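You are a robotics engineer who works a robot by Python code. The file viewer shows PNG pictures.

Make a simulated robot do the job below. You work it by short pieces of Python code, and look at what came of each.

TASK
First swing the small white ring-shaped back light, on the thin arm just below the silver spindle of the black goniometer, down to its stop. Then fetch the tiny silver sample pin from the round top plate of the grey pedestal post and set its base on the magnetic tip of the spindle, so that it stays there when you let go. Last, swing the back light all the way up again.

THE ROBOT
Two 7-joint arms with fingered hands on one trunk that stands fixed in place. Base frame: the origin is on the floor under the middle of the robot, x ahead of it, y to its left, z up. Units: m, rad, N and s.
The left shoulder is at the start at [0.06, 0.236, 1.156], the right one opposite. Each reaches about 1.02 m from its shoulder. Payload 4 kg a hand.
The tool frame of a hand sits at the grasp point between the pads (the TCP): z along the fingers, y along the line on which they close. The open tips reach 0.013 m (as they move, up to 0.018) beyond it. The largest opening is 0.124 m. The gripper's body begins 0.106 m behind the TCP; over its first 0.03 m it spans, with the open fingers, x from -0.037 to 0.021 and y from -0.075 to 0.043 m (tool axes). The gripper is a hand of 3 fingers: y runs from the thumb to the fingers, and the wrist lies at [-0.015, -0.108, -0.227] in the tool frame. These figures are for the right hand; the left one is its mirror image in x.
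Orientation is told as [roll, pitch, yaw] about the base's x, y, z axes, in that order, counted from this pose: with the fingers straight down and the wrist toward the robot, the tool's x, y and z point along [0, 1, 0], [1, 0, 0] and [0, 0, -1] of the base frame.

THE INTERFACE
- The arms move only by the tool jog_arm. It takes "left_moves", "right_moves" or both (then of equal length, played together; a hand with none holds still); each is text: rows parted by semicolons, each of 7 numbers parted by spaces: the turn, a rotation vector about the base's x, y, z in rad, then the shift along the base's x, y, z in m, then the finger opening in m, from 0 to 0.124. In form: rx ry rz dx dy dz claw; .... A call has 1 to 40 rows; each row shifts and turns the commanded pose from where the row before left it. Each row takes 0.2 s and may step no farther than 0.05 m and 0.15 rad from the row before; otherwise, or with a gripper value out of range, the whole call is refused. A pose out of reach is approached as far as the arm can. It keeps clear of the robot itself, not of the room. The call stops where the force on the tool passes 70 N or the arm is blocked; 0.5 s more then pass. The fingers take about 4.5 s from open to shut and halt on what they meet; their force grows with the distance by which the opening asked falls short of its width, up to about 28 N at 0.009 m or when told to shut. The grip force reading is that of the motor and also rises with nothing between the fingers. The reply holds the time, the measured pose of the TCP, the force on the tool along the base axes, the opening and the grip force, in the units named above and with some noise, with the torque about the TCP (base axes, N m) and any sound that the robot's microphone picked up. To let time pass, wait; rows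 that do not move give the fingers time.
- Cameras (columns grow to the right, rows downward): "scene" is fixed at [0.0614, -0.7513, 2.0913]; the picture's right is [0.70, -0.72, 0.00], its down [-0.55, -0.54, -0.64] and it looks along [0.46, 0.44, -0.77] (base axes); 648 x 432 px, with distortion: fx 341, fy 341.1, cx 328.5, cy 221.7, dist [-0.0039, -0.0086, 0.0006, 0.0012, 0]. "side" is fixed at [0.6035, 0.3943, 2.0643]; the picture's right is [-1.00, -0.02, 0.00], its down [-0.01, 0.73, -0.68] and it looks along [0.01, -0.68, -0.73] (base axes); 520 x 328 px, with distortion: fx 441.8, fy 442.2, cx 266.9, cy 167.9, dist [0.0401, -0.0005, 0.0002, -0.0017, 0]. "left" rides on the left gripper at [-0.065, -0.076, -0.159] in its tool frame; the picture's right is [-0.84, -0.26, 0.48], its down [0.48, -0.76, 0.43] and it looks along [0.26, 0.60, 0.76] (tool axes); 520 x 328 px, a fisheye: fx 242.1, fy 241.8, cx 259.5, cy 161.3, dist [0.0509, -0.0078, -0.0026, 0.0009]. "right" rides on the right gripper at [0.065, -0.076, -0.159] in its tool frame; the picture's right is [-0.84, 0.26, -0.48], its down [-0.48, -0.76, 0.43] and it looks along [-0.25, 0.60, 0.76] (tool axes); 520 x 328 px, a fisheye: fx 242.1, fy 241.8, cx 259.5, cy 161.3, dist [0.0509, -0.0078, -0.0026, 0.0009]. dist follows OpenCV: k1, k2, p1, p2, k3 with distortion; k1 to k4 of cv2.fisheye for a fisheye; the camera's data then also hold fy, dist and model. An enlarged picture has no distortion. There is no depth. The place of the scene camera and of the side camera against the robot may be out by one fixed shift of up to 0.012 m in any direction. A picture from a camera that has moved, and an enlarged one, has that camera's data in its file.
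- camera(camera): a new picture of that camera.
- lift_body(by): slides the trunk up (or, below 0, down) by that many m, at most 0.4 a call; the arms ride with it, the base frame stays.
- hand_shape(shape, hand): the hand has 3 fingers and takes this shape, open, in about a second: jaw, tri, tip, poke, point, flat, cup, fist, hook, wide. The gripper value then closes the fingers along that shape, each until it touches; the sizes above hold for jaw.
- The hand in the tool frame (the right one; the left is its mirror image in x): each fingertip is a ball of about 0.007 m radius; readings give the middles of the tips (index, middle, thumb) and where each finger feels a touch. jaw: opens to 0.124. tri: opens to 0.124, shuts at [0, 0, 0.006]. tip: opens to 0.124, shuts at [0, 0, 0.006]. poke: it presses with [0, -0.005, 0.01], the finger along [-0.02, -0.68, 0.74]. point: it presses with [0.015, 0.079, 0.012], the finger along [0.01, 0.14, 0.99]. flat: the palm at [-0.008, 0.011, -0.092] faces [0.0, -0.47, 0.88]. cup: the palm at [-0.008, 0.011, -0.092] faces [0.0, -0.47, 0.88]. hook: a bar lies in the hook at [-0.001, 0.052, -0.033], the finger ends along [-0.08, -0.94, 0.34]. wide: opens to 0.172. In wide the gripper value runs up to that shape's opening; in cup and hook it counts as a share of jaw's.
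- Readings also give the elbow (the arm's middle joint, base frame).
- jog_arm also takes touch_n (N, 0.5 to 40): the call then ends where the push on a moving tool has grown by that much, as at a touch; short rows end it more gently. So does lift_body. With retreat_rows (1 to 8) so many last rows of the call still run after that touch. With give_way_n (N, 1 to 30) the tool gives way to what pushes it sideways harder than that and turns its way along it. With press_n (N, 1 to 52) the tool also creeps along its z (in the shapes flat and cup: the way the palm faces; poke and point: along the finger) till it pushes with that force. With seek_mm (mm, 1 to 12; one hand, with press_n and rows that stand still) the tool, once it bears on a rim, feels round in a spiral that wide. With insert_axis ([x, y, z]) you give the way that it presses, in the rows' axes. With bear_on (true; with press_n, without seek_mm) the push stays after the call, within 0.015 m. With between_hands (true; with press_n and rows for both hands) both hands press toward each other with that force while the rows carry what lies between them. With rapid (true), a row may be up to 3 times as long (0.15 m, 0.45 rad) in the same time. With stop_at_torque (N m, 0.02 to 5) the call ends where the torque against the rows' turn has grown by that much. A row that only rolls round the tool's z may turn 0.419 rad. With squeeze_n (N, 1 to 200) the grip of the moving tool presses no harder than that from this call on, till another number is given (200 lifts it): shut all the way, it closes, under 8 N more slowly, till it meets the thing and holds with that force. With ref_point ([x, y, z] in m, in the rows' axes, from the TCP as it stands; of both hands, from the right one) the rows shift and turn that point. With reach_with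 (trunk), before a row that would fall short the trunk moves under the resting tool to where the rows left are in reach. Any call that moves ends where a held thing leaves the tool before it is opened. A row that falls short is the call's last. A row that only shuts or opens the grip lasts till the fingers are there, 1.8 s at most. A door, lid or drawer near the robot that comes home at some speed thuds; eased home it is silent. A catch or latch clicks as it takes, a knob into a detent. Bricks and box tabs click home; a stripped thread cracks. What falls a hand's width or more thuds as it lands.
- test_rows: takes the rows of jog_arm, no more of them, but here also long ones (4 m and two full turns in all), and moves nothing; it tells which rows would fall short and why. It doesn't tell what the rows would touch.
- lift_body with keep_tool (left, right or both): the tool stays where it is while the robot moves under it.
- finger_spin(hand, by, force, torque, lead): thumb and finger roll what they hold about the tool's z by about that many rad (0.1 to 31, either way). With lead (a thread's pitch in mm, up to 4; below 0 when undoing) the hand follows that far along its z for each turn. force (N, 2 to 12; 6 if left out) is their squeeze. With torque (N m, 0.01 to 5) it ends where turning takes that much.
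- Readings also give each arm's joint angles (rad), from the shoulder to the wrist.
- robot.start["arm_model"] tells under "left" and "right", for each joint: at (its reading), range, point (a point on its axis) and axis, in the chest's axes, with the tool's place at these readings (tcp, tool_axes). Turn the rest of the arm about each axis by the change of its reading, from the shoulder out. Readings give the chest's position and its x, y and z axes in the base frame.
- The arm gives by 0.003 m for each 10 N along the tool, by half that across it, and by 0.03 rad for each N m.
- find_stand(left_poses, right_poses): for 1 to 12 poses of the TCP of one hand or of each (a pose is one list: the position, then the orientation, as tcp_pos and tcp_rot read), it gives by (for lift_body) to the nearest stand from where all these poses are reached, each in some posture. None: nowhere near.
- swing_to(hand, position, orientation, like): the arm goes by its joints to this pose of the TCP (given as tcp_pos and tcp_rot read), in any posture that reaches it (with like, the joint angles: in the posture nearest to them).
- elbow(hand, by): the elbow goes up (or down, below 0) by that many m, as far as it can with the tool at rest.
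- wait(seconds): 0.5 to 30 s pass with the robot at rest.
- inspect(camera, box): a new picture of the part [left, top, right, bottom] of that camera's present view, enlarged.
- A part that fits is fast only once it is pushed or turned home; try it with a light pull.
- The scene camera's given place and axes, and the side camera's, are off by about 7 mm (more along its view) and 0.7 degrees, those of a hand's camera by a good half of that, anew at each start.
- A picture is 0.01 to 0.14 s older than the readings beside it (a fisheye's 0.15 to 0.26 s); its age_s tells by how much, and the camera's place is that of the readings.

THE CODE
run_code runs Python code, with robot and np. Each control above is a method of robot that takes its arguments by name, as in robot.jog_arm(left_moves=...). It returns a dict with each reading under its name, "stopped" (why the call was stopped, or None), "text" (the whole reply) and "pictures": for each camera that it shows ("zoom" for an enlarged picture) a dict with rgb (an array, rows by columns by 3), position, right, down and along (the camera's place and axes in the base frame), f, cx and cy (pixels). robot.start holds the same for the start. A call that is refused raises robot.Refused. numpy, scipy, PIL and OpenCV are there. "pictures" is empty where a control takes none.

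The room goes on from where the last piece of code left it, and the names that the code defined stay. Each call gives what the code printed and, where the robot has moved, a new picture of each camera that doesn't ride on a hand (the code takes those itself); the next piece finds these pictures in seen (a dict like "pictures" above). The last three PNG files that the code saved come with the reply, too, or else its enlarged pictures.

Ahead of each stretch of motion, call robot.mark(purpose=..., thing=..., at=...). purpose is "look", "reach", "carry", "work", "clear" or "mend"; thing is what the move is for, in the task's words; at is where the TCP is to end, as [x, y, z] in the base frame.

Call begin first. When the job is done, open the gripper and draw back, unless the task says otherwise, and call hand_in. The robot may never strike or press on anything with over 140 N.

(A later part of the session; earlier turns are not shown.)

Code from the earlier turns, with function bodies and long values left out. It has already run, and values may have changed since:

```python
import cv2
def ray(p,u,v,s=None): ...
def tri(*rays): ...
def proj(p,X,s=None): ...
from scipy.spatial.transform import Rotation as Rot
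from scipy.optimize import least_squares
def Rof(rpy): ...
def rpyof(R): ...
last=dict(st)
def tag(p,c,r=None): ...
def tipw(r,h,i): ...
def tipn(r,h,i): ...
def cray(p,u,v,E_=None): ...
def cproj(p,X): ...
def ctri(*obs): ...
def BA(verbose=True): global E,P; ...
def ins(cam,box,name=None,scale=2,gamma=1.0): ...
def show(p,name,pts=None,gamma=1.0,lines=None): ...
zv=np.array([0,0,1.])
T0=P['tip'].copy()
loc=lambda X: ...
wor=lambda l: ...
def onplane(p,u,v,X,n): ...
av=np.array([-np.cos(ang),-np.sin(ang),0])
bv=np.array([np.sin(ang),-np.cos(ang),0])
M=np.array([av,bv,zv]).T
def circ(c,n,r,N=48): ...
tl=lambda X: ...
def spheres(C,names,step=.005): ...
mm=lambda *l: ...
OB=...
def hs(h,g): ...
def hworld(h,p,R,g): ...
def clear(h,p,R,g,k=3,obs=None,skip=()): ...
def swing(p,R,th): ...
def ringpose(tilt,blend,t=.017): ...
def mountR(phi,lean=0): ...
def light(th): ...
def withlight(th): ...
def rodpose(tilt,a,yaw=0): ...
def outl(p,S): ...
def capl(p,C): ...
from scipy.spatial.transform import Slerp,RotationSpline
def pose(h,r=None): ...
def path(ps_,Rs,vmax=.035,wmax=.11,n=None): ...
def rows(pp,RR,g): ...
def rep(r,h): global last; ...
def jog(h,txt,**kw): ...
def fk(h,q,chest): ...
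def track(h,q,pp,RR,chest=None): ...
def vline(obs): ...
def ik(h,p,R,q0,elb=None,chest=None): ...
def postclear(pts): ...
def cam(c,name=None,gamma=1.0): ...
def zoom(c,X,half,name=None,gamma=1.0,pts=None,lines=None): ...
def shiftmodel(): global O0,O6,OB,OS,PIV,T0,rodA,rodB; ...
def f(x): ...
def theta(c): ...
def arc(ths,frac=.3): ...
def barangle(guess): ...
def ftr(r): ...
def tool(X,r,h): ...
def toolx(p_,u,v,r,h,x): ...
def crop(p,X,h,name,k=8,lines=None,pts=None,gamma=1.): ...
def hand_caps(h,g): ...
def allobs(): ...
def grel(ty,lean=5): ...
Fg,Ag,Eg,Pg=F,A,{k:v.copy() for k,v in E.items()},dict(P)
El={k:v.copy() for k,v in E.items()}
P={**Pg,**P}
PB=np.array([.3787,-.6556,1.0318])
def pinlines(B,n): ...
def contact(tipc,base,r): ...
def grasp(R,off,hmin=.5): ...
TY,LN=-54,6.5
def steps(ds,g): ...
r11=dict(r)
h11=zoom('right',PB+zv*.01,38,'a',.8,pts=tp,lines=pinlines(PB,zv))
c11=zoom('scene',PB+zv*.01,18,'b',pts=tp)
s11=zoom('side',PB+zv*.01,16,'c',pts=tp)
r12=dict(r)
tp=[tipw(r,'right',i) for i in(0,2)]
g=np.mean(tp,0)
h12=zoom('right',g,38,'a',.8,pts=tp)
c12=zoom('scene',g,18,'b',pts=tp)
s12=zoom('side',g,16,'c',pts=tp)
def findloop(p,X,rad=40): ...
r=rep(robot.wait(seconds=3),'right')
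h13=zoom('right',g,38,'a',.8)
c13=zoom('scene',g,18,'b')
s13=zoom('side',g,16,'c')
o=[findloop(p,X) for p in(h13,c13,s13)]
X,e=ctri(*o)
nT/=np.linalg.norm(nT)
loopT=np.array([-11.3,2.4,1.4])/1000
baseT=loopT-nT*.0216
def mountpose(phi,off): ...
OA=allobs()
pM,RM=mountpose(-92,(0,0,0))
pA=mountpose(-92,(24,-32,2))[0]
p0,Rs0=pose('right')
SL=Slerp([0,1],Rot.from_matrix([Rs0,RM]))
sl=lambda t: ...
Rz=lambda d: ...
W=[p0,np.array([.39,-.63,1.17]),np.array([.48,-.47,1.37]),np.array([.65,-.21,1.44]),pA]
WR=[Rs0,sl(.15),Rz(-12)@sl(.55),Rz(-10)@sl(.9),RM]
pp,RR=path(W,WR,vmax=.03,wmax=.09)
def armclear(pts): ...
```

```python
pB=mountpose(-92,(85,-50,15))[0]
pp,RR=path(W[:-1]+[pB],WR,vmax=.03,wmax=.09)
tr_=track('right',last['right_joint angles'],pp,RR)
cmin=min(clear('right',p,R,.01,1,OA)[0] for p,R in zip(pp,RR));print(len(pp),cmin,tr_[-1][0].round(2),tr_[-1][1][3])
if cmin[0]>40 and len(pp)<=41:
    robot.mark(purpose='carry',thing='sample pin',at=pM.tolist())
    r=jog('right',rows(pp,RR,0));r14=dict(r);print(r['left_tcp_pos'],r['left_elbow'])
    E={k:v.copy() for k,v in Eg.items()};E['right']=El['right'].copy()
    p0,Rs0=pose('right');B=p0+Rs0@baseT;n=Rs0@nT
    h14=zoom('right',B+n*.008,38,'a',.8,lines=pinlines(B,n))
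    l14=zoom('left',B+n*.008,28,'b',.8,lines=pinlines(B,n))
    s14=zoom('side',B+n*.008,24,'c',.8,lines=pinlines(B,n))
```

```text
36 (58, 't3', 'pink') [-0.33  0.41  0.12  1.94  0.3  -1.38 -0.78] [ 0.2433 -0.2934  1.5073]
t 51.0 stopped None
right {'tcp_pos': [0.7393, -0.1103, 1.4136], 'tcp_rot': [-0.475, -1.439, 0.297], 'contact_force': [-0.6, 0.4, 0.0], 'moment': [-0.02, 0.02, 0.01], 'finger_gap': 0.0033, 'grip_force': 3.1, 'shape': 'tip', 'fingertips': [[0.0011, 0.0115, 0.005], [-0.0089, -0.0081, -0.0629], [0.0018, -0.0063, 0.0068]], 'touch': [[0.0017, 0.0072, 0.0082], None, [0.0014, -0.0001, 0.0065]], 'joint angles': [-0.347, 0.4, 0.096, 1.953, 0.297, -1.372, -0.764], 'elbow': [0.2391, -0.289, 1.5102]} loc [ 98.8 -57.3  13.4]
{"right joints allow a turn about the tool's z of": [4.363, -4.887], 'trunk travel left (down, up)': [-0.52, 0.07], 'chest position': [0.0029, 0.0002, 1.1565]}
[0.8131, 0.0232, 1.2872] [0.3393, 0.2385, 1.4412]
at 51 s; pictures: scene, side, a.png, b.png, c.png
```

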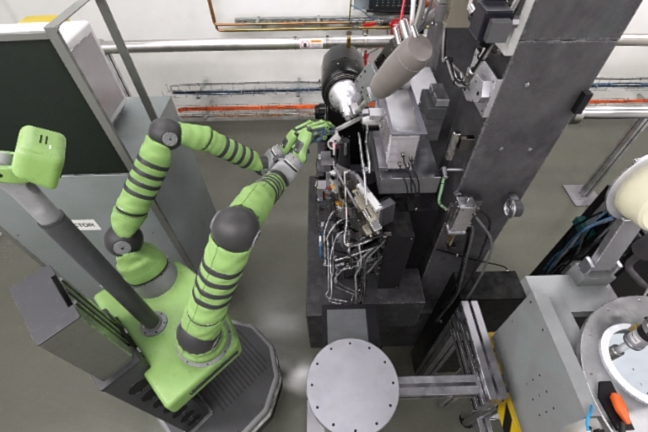

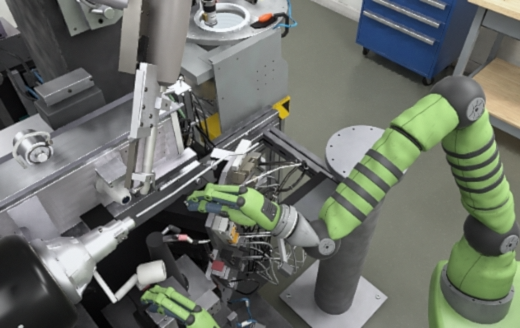

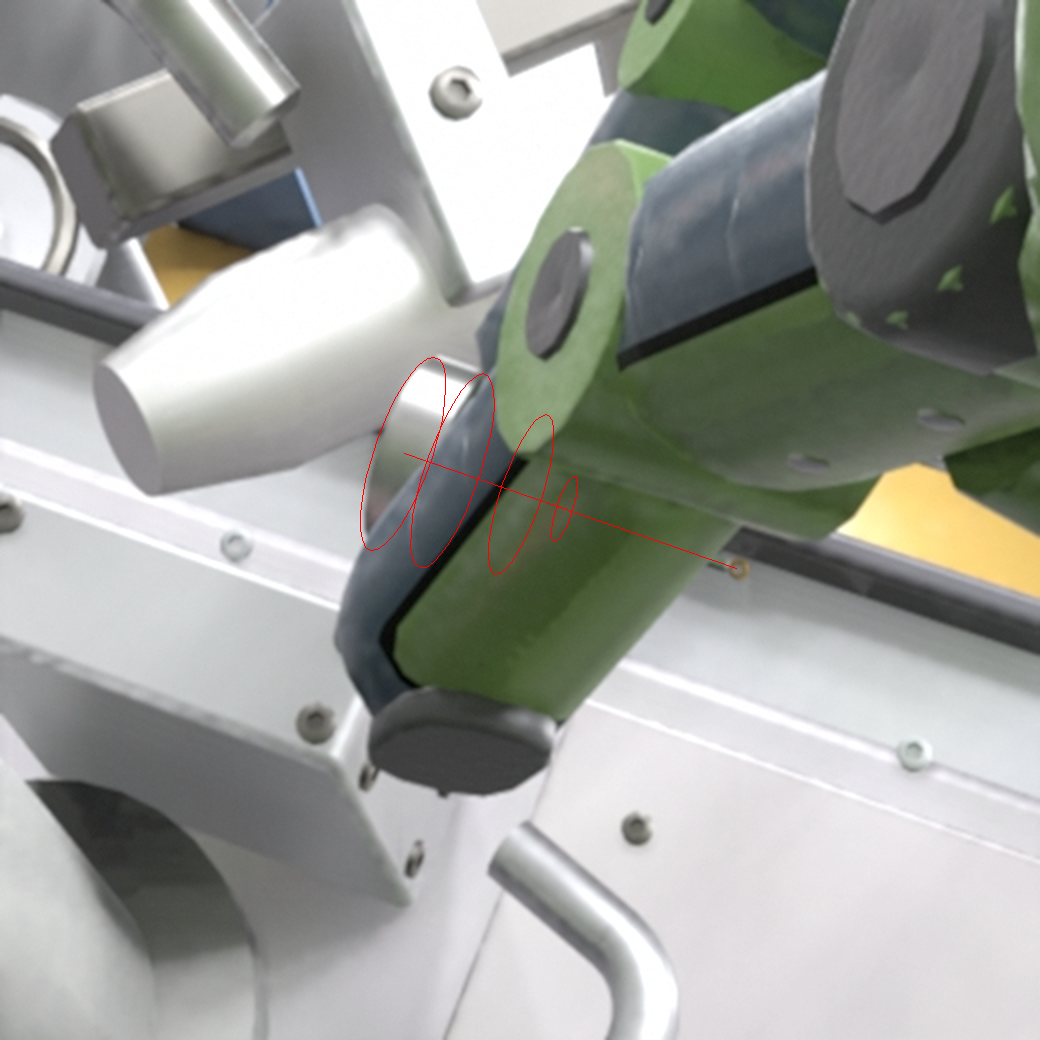

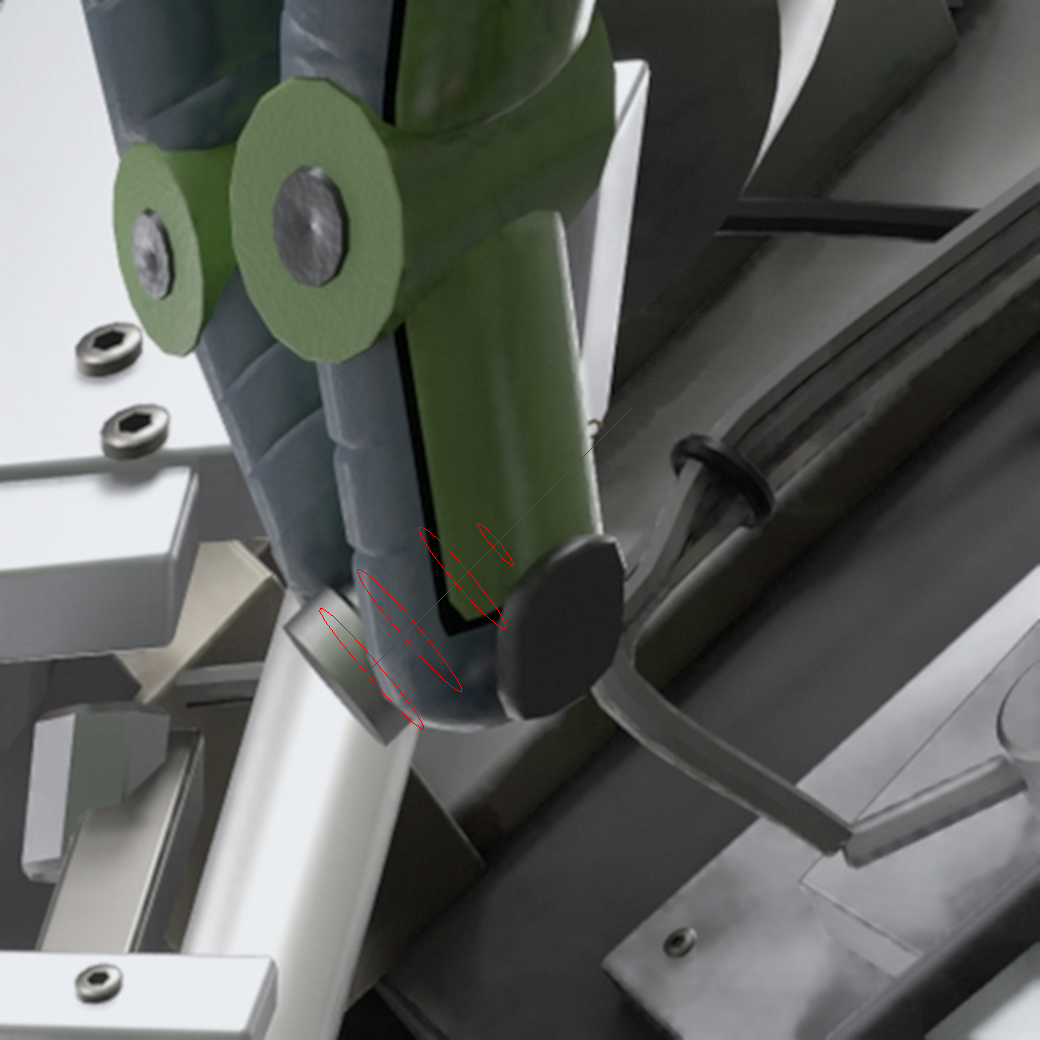

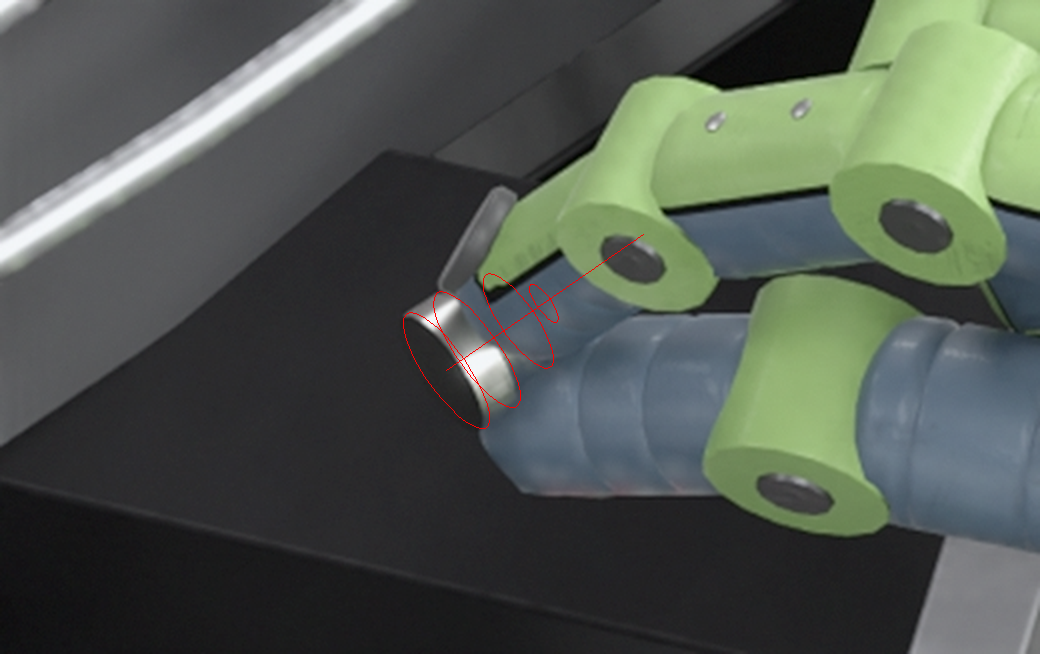

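```python
spl=lambda:[circ(T0,av,.0105),circ(T0,av,.007)]
h14b=zoom('right',T0,20,'a',1.2,lines=spl())
c14=zoom('scene',(T0+B)/2,16,'b',.9,lines=spl()+pinlines(B,n))
l14b=zoom('left',T0,22,'c',1.0,lines=spl())
print(cproj(h14b,T0),cproj(l14b,T0),cproj(c14,T0),cproj(c14,B+n*.0216))
```

```text
[537.8045 490.5302] [501.4616 527.0295] [823.4864 263.148 ] [423.9892 713.1039]
at 51 s; pictures: a.png, b.png, c.png
```

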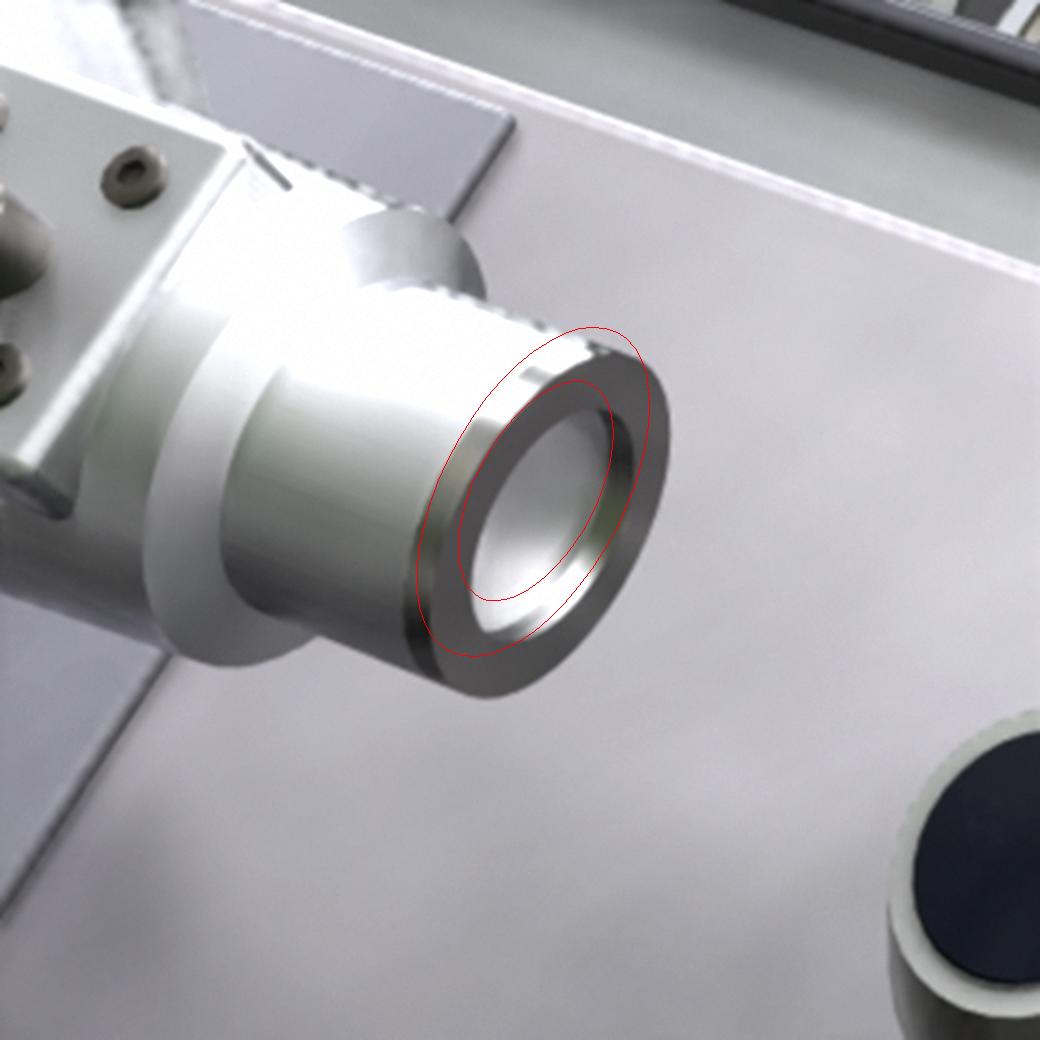

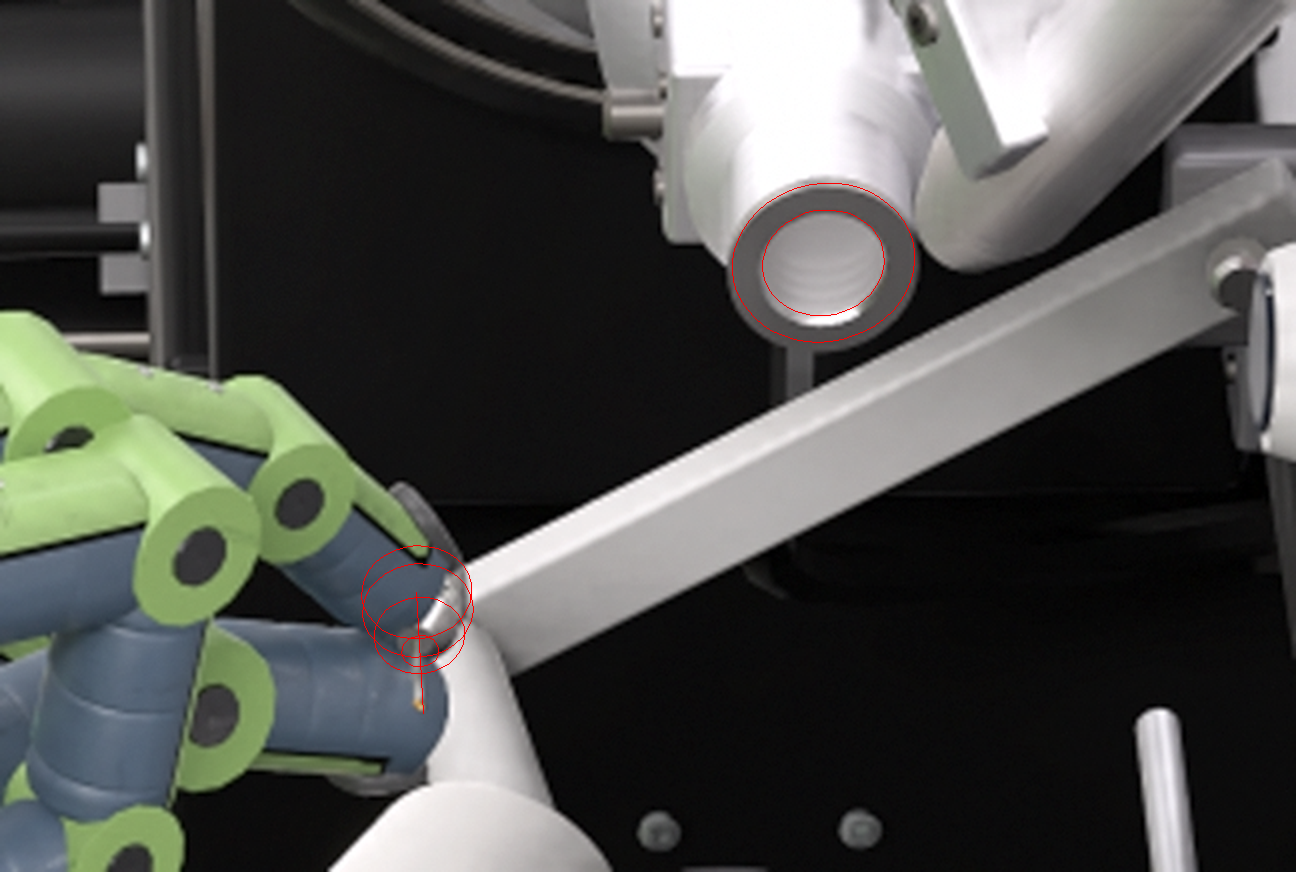

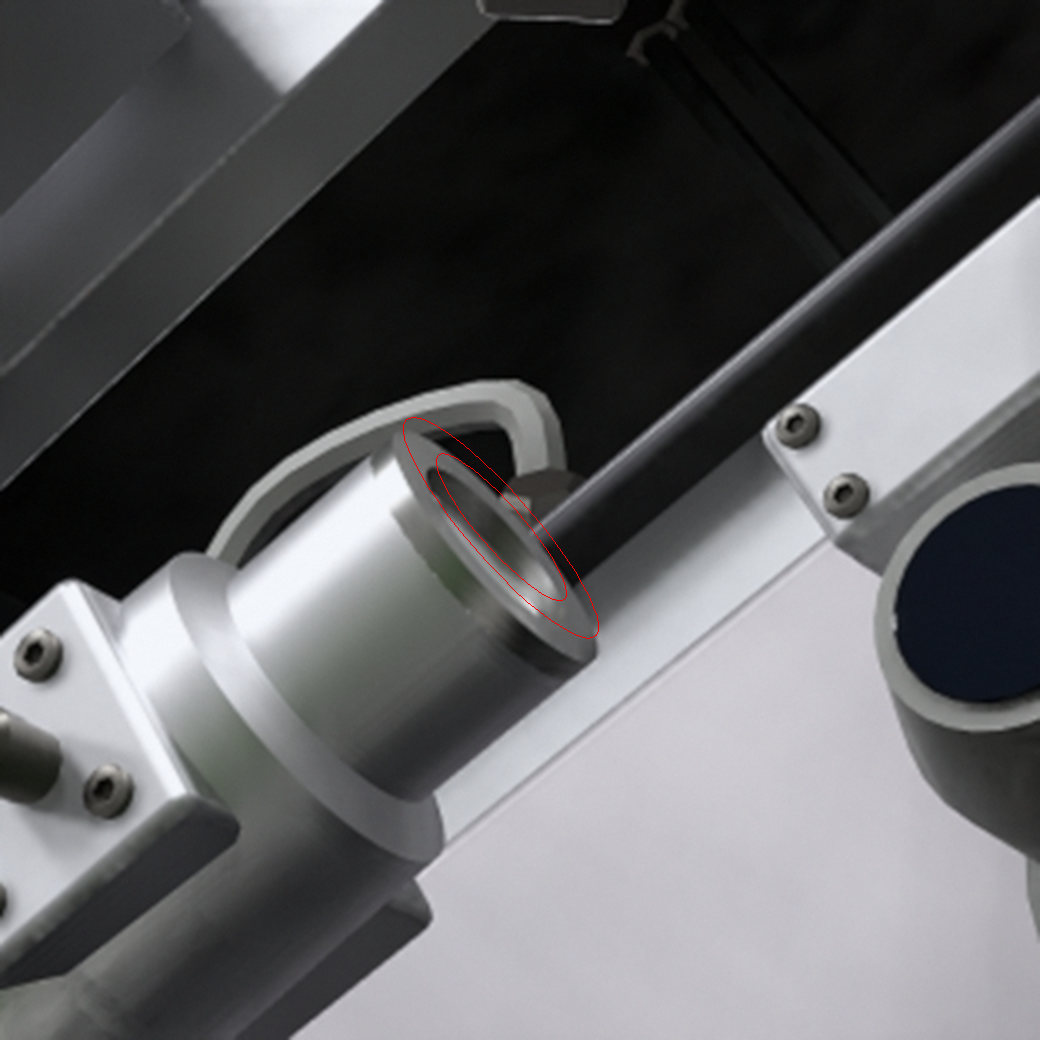

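```python
T1,e=ctri((h14b,554,525),(c14,822,269));print(loc(T1)*1000,e)
X,e=ctri((h14,738,568),(c14,418,707));print('loop',tool(X,r14,'right'),e)
d1=loc(T1)*1000+[0,.4,0]
p0,Rs0=pose('right')
pp,RR=path([p0,mountpose(-92,d1+[26,-13,2])[0],mountpose(-92,d1+[6,0,0])[0]],[Rs0,RM,RM],n=13)
cl=[clear('right',p,R,.01,1,OA,skip=('sp1','sp2'))[0] for p,R in zip(pp,RR)];print(cl)
t=robot.test_rows(right_moves=rows(pp,RR,0))['text'];print(t)
def views():
    global B,n
    p0,Rs0=pose('right');B=p0+Rs0@baseT;n=Rs0@nT;L=[circ(T1,av,.011),circ(T1,av,.0073)]
    return zoom('right',T1+av*.008,24),zoom('left',T1+av*.008,22),zoom('side',T1+av*.004,10),zoom('scene',T1+av*.006,10)
if min(cl)[0]>8 and t.startswith('every'):
    r=jog('right',rows(pp,RR,0));r15=dict(r)
    h15,l15,s15,c15=views();print((B-T1)@M*1000,n@M)
    show(h15,'a');s15c=crop(s15,T1+av*.004,130,'b',4);c15c=crop(c15,T1+av*.006,85,'c',6)
```

```text
[ 1.425   0.2615 -0.7616] [0.0009, 0.0009]
loop [-11.    2.7   1.1] [0.0004, 0.0004]
[(60, 't3', 'pink'), (58, 't3', 'pink'), (55, 't3', 'pink'), (50, 't3', 'pink'), (44, 't3', 'pink'), (39, 't3', 'pink'), (34, 'i3', 'noz'), (28, 'i3', 'noz'), (25, 'i3', 'noz'), (22, 'i3', 'noz'), (20, 'i2', 'noz'), (20, 'i2', 'noz'), (20, 'i2', 'noz'), (20, 'i2', 'noz')]
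every row is in reach
right fingertips at the last pose, as now bent (base frame): [[0.837, -0.09, 1.407], [0.766, -0.088, 1.396], [0.837, -0.09, 1.389]]
t 53.9 stopped None
right {'tcp_pos': [0.8308, -0.089, 1.3957], 'tcp_rot': [-0.556, -1.433, 0.375], 'contact_force': [-0.2, 0.5, -0.6], 'moment': [0.01, -0.04, -0.01], 'finger_gap': 0.0033, 'grip_force': 3.2, 'shape': 'tip', 'fingertips': [[0.0011, 0.0115, 0.005], [-0.0089, -0.0081, -0.0629], [0.0018, -0.0063, 0.0068]], 'touch': [[0.0004, 0.0071, 0.0078], None, [0.0003, -0.0003, 0.0073]], 'joint angles': [-0.33, 0.613, 0.07, 1.656, 0.257, -1.276, -0.766], 'elbow': [0.3039, -0.2583, 1.4683]} loc [19.1 -7.7 -4.5]
{"right joints allow a turn about the tool's z of": [5.934, -4.538], 'trunk travel left (down, up)': [-0.52, 0.07], 'chest position': [0.0032, 0.0003, 1.1565]}
[ 4.2087 -0.271  -0.831 ] [1.     0.002  0.0059]
at 54 s; pictures: scene, side, a.png, b.png, c.png
```

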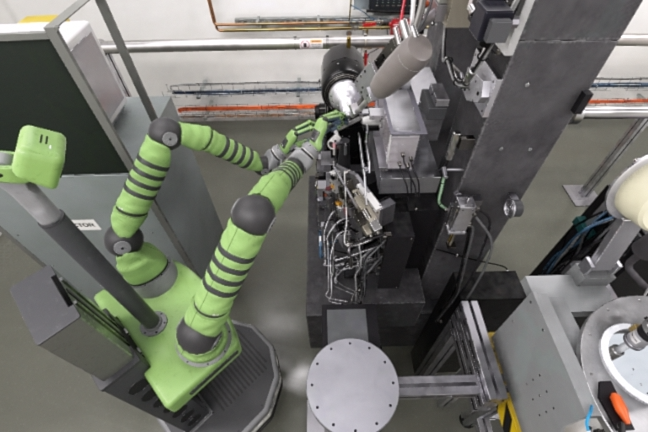

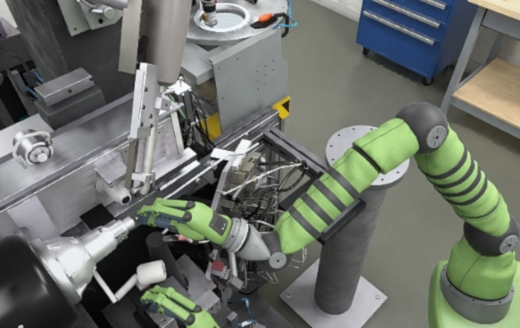

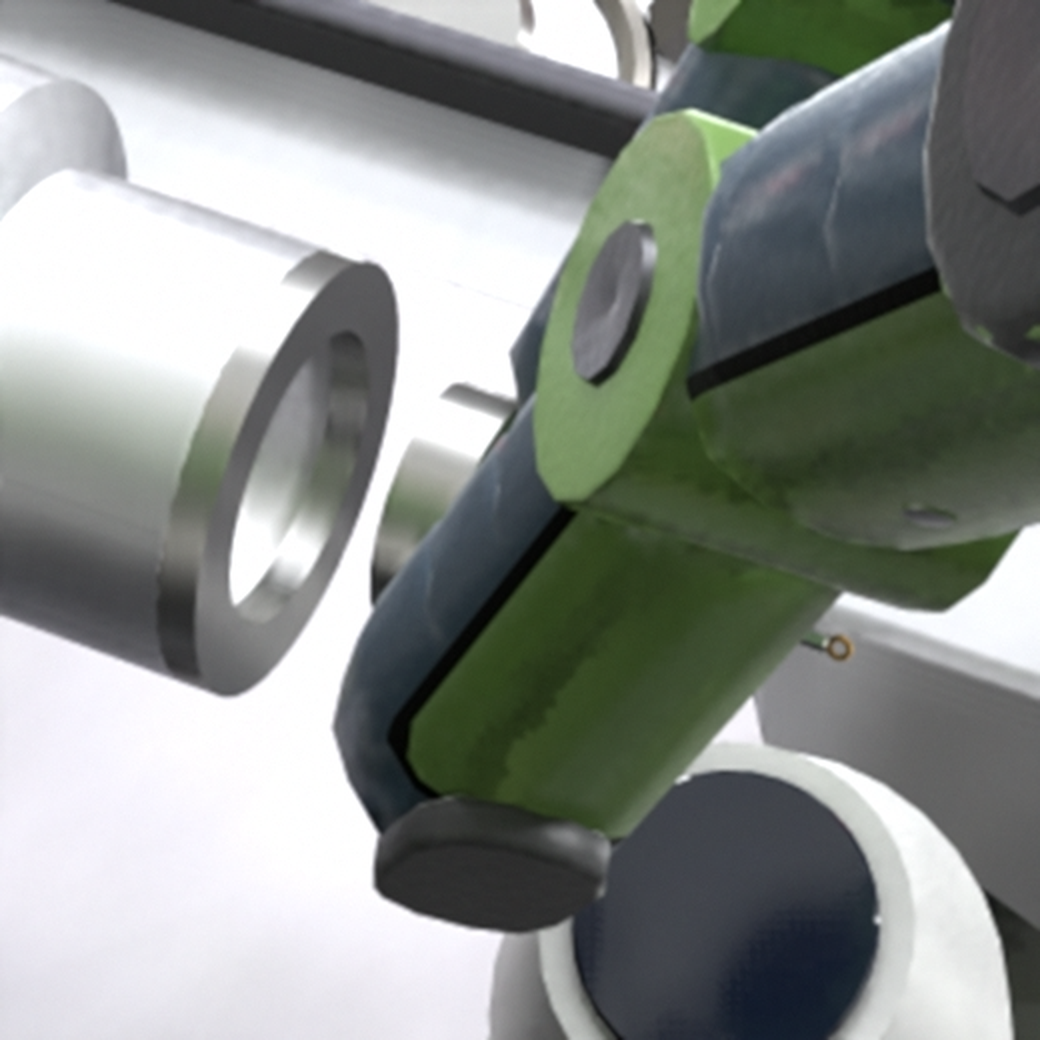

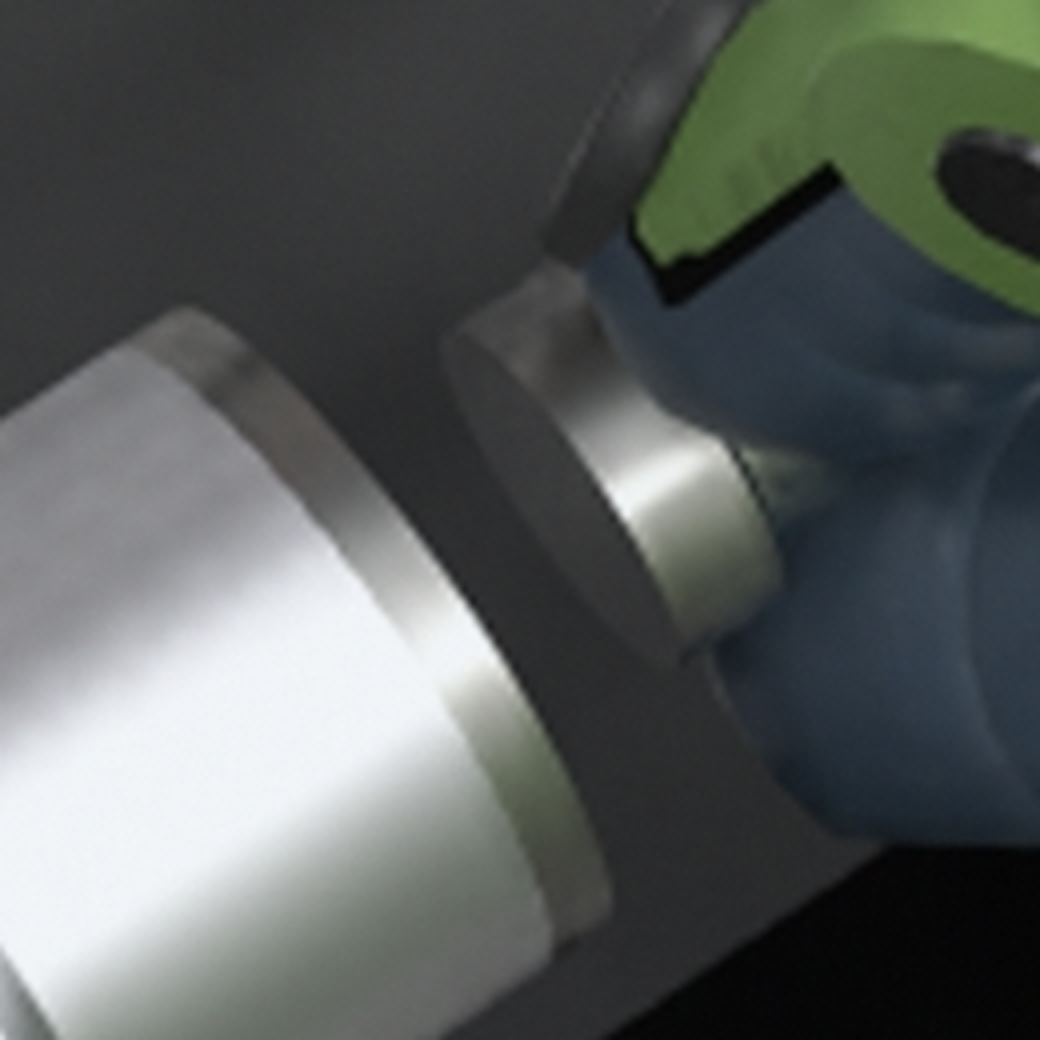

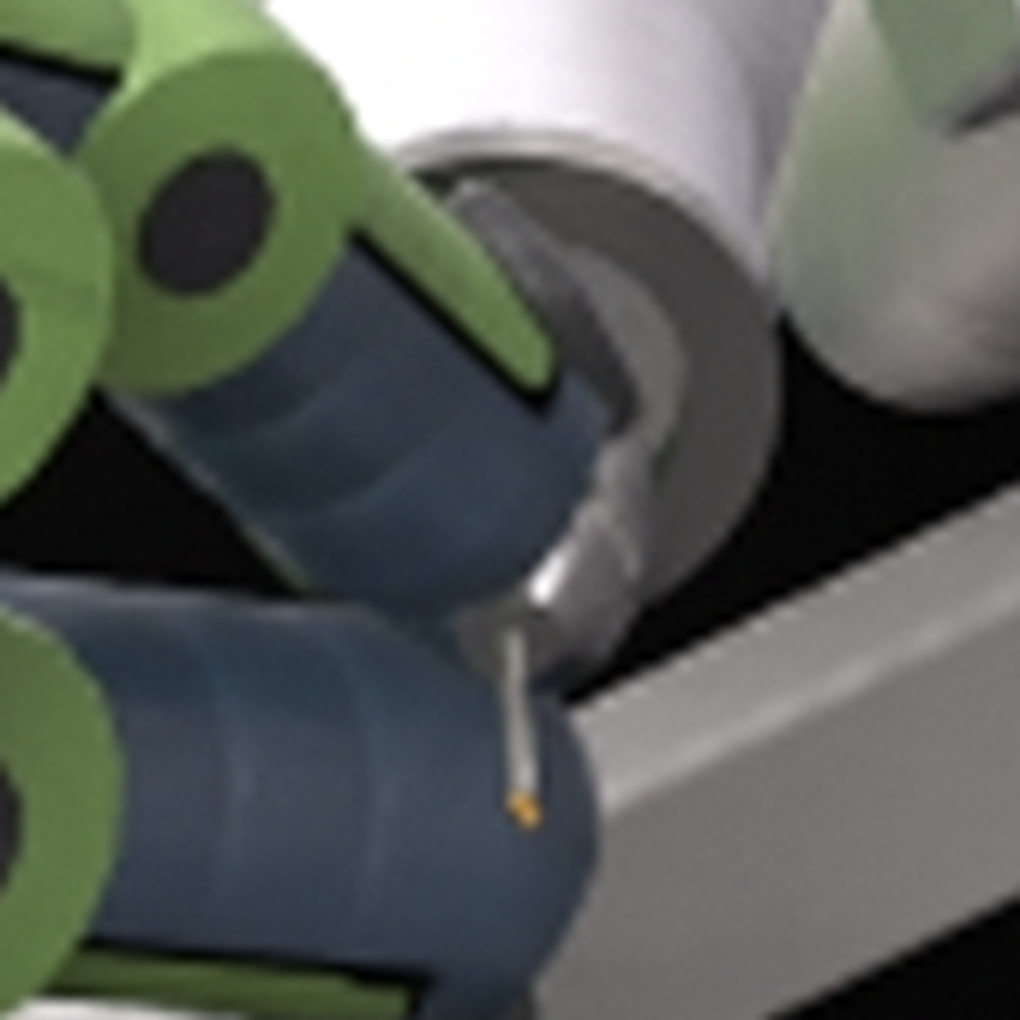

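```python
def rel(p,tipuv,uv):
    # ray of a pixel, with the camera shifted so that the spindle tip lies at T1
    o,d0=cray(p,*tipuv);D=np.linalg.norm(T1-o);return T1-d0*D,cray(p,*uv)[1]
o_,d_=cray(c14,822,269);Tsc=o_+d_*1.25
tc=tuple(cproj(c15c,Tsc));print(tc)
def fitpin(obs,rim=()):
    def f(x):
        B_=T1+M@x[:3]/1000;n_=M@np.array([1,x[3],x[4]]);n_/=np.linalg.norm(n_);r=[x[3]*2,x[4]*2]
        for (o,d),h in obs: r+=list(np.cross(B_+n_*h/1000-o,d)*1000)
        C=np.array(circ(B_,n_,.006,720))
        for o,d in rim: r.append(np.linalg.norm(np.cross(C-o,d),axis=1).min()*1000)
        return np.array(r)
    s=least_squares(f,[4,0,0,0,0],diff_step=None);return s.x,np.abs(s.fun).max()
th=(297,478);ts=(399,609)
x,e=fitpin([(rel(h15,th,(839,647)),21.6),(rel(s15c,ts,(566,500)),0),(rel(c15c,tc,(525,808)),21.6),(rel(c15c,tc,(513,635)),10.6)],[rel(h15,th,uv) for uv in((458,383),(372,570),(385,500),(405,452))])
print(x,e)
show(l15,'a',gamma=.8)
```

```text
(494.1159962906542, 401.45440707390935)
[ 5.1533 -2.1689  1.5274  0.1186 -0.0447] 1.2141044251095106
at 54 s; pictures: a.png
```

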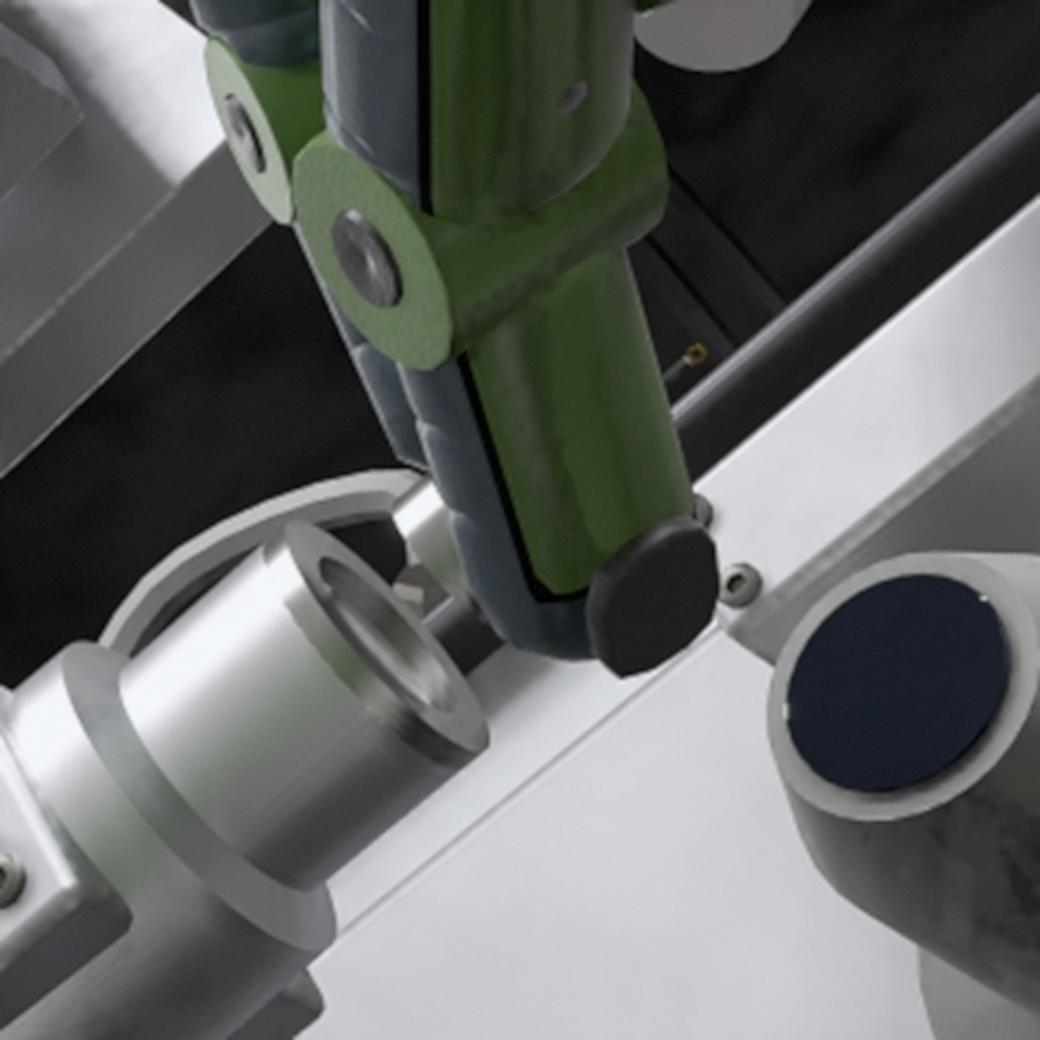

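```python
tl2=(388,634)
obs=[(rel(h15,th,(839,647)),21.6),(rel(h15,th,(420,506)),0),(rel(s15c,ts,(566,500)),0),(rel(c15c,tc,(525,808)),21.6),(rel(c15c,tc,(513,635)),10.6),(rel(l15,tl2,(695,353)),21.6),(rel(l15,tl2,(446,580)),0)]
x,e=fitpin(obs);print(x,e)
def overlay(p,tipuv,x,name,gamma=.8):
    o,d0=cray(p,*tipuv);Tp=o+d0*np.linalg.norm(T1-o);n_=M@np.array([1,x[3],x[4]]);n_/=np.linalg.norm(n_)
    show(p,name,gamma=gamma,lines=[circ(Tp,av,.011),circ(Tp,av,.0073)]+pinlines(Tp+M@x[:3]/1000,n_))
overlay(h15,th,x,'a');overlay(s15c,ts,x,'b');overlay(c15c,tc,x,'c')
```

```text
[ 6.0298 -0.1896  0.3911 -0.0082  0.0225] 0.3576081963651556
at 54 s; pictures: a.png, b.png, c.png
```

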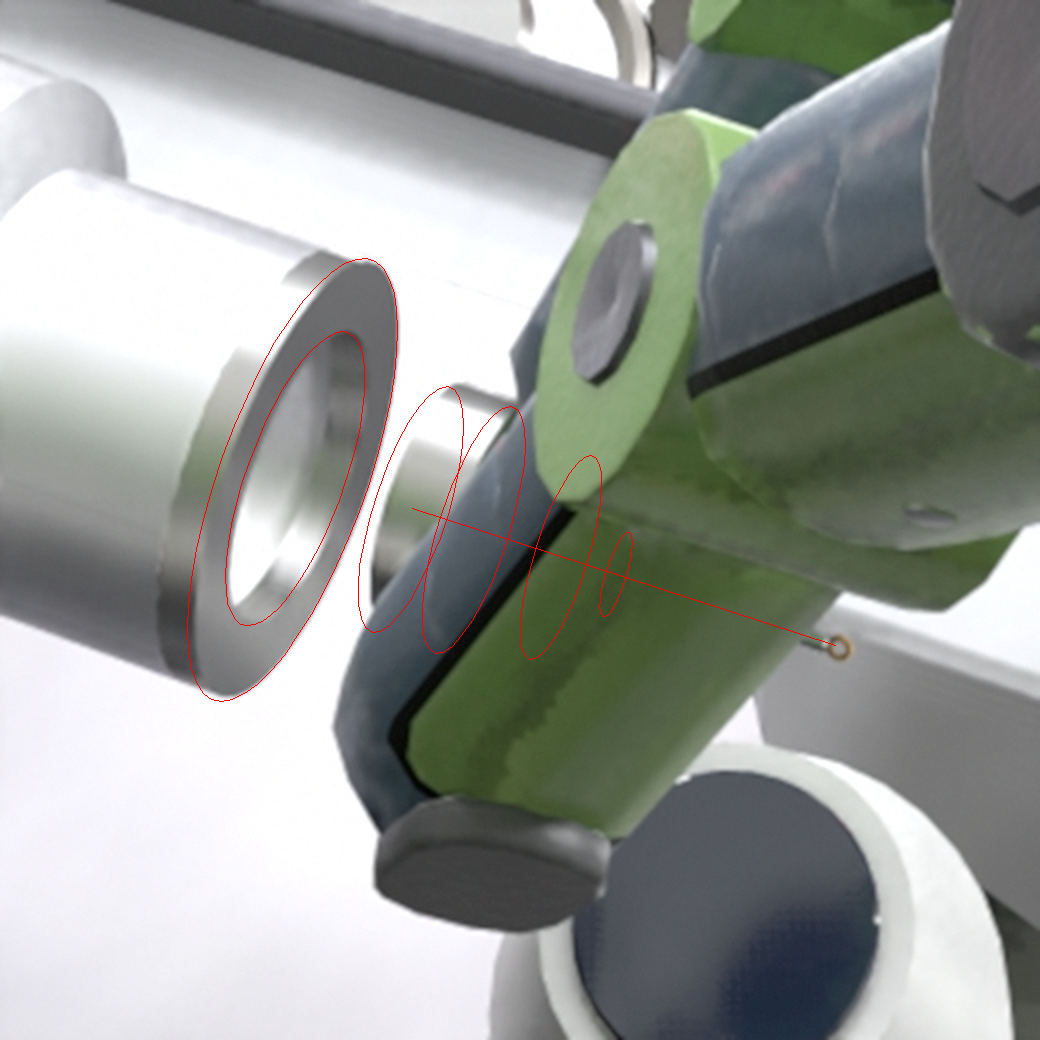

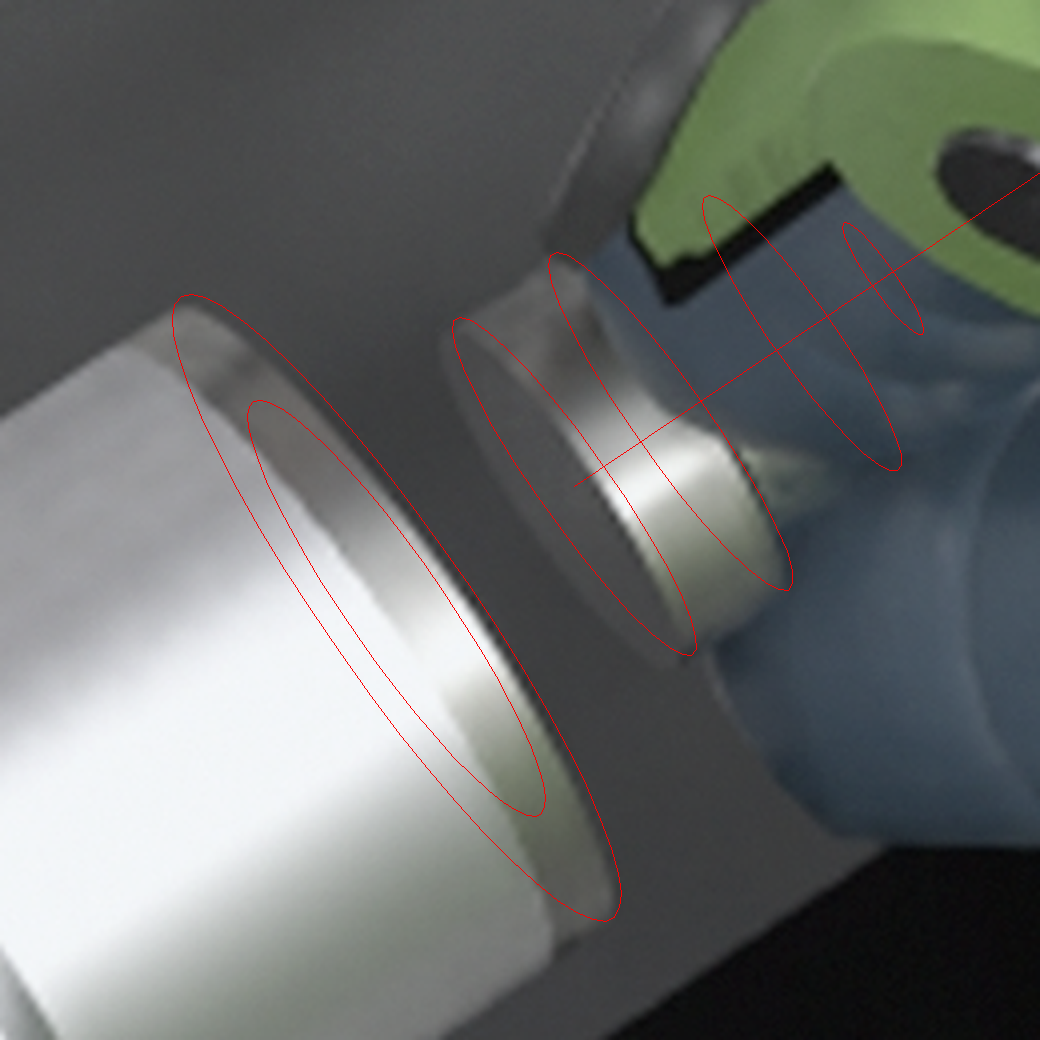

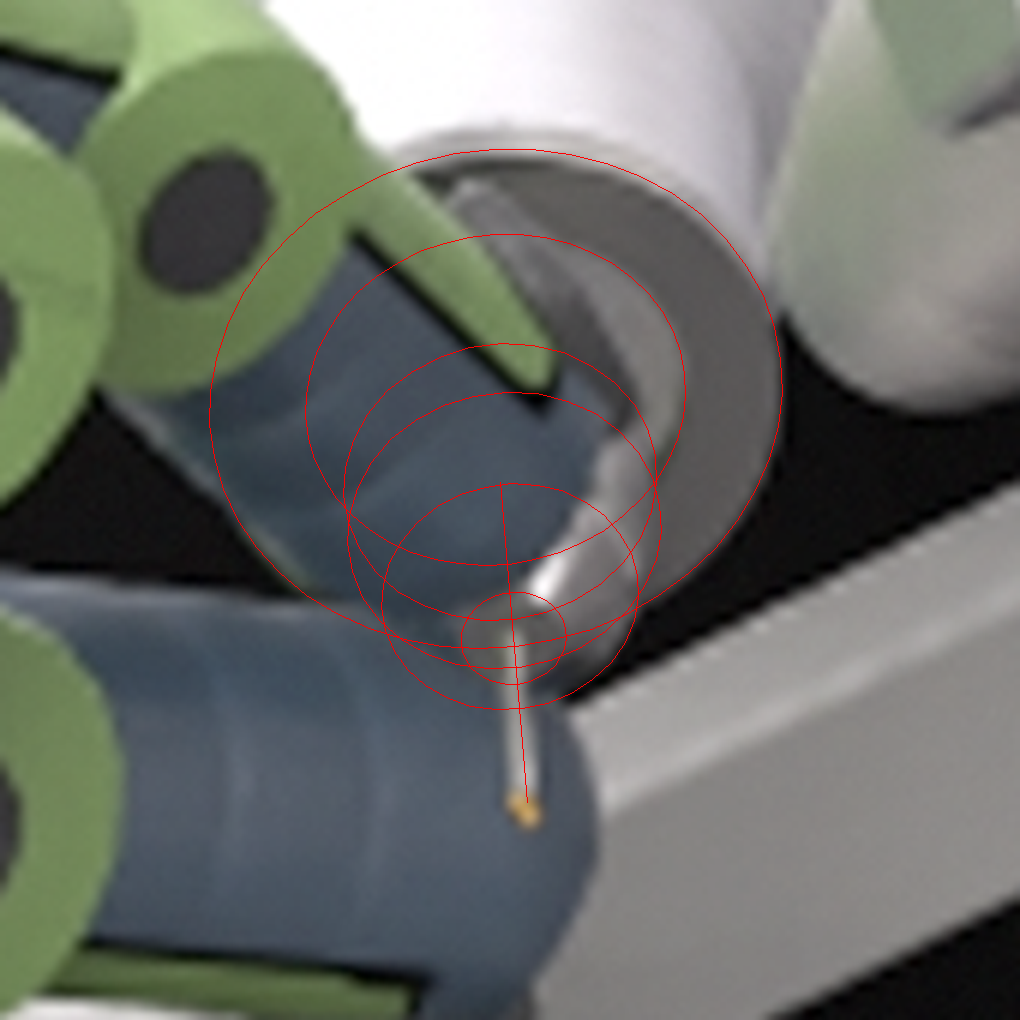

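```python
p0,Rs0=pose('right')
lat=bv*.00025-zv*.0005
robot.mark(purpose='carry',thing='sample pin',at=(p0-av*.0075+lat).tolist())
ds=[-av*.0013+lat/3]*3+[-av*.0008]*2+[-av*.0005]*4+[av*0]*3
r=jog('right',steps(ds,0),touch_n=2.5);r16=dict(r)
print((pose('right')[0]-p0)@M*1000,np.array(r.get('right_mean force',r['right_contact_force']))@M)
h16,l16,s16,c16=views()
show(h16,'a');s16c=crop(s16,T1+av*.004,130,'b',4);c16c=crop(c16,T1+av*.006,85,'c',6)
```

```text
t 56.4 stopped None
right {'tcp_pos': [0.8359, -0.0853, 1.3938], 'tcp_rot': [-0.555, -1.433, 0.374], 'contact_force': [0.0, -1.1, 0.3], 'mean force': [-0.93, -0.42, 0.19], 'moment': [0.03, -0.03, 0.0], 'finger_gap': 0.0032, 'grip_force': 3.3, 'shape': 'tip', 'fingertips': [[0.0013, 0.0114, 0.0051], [-0.0089, -0.0081, -0.0629], [0.0019, -0.0052, 0.0063]], 'touch': [[0.0004, 0.007, 0.0096], None, [0.001, 0.0008, 0.0092]], 'joint angles': [-0.333, 0.628, 0.07, 1.635, 0.258, -1.272, -0.77], 'elbow': [0.3071, -0.2556, 1.469]} loc [12.9 -6.7 -6.4]
{"right joints allow a turn about the tool's z of": [5.934, -4.538], 'trunk travel left (down, up)': [-0.52, 0.07], 'chest position': [0.003, 0.0003, 1.1565]}
[-6.2225  0.9899 -1.9   ] [ 0.9546 -0.3606  0.19  ]
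at 56 s; pictures: scene, side, a.png, b.png, c.png
```

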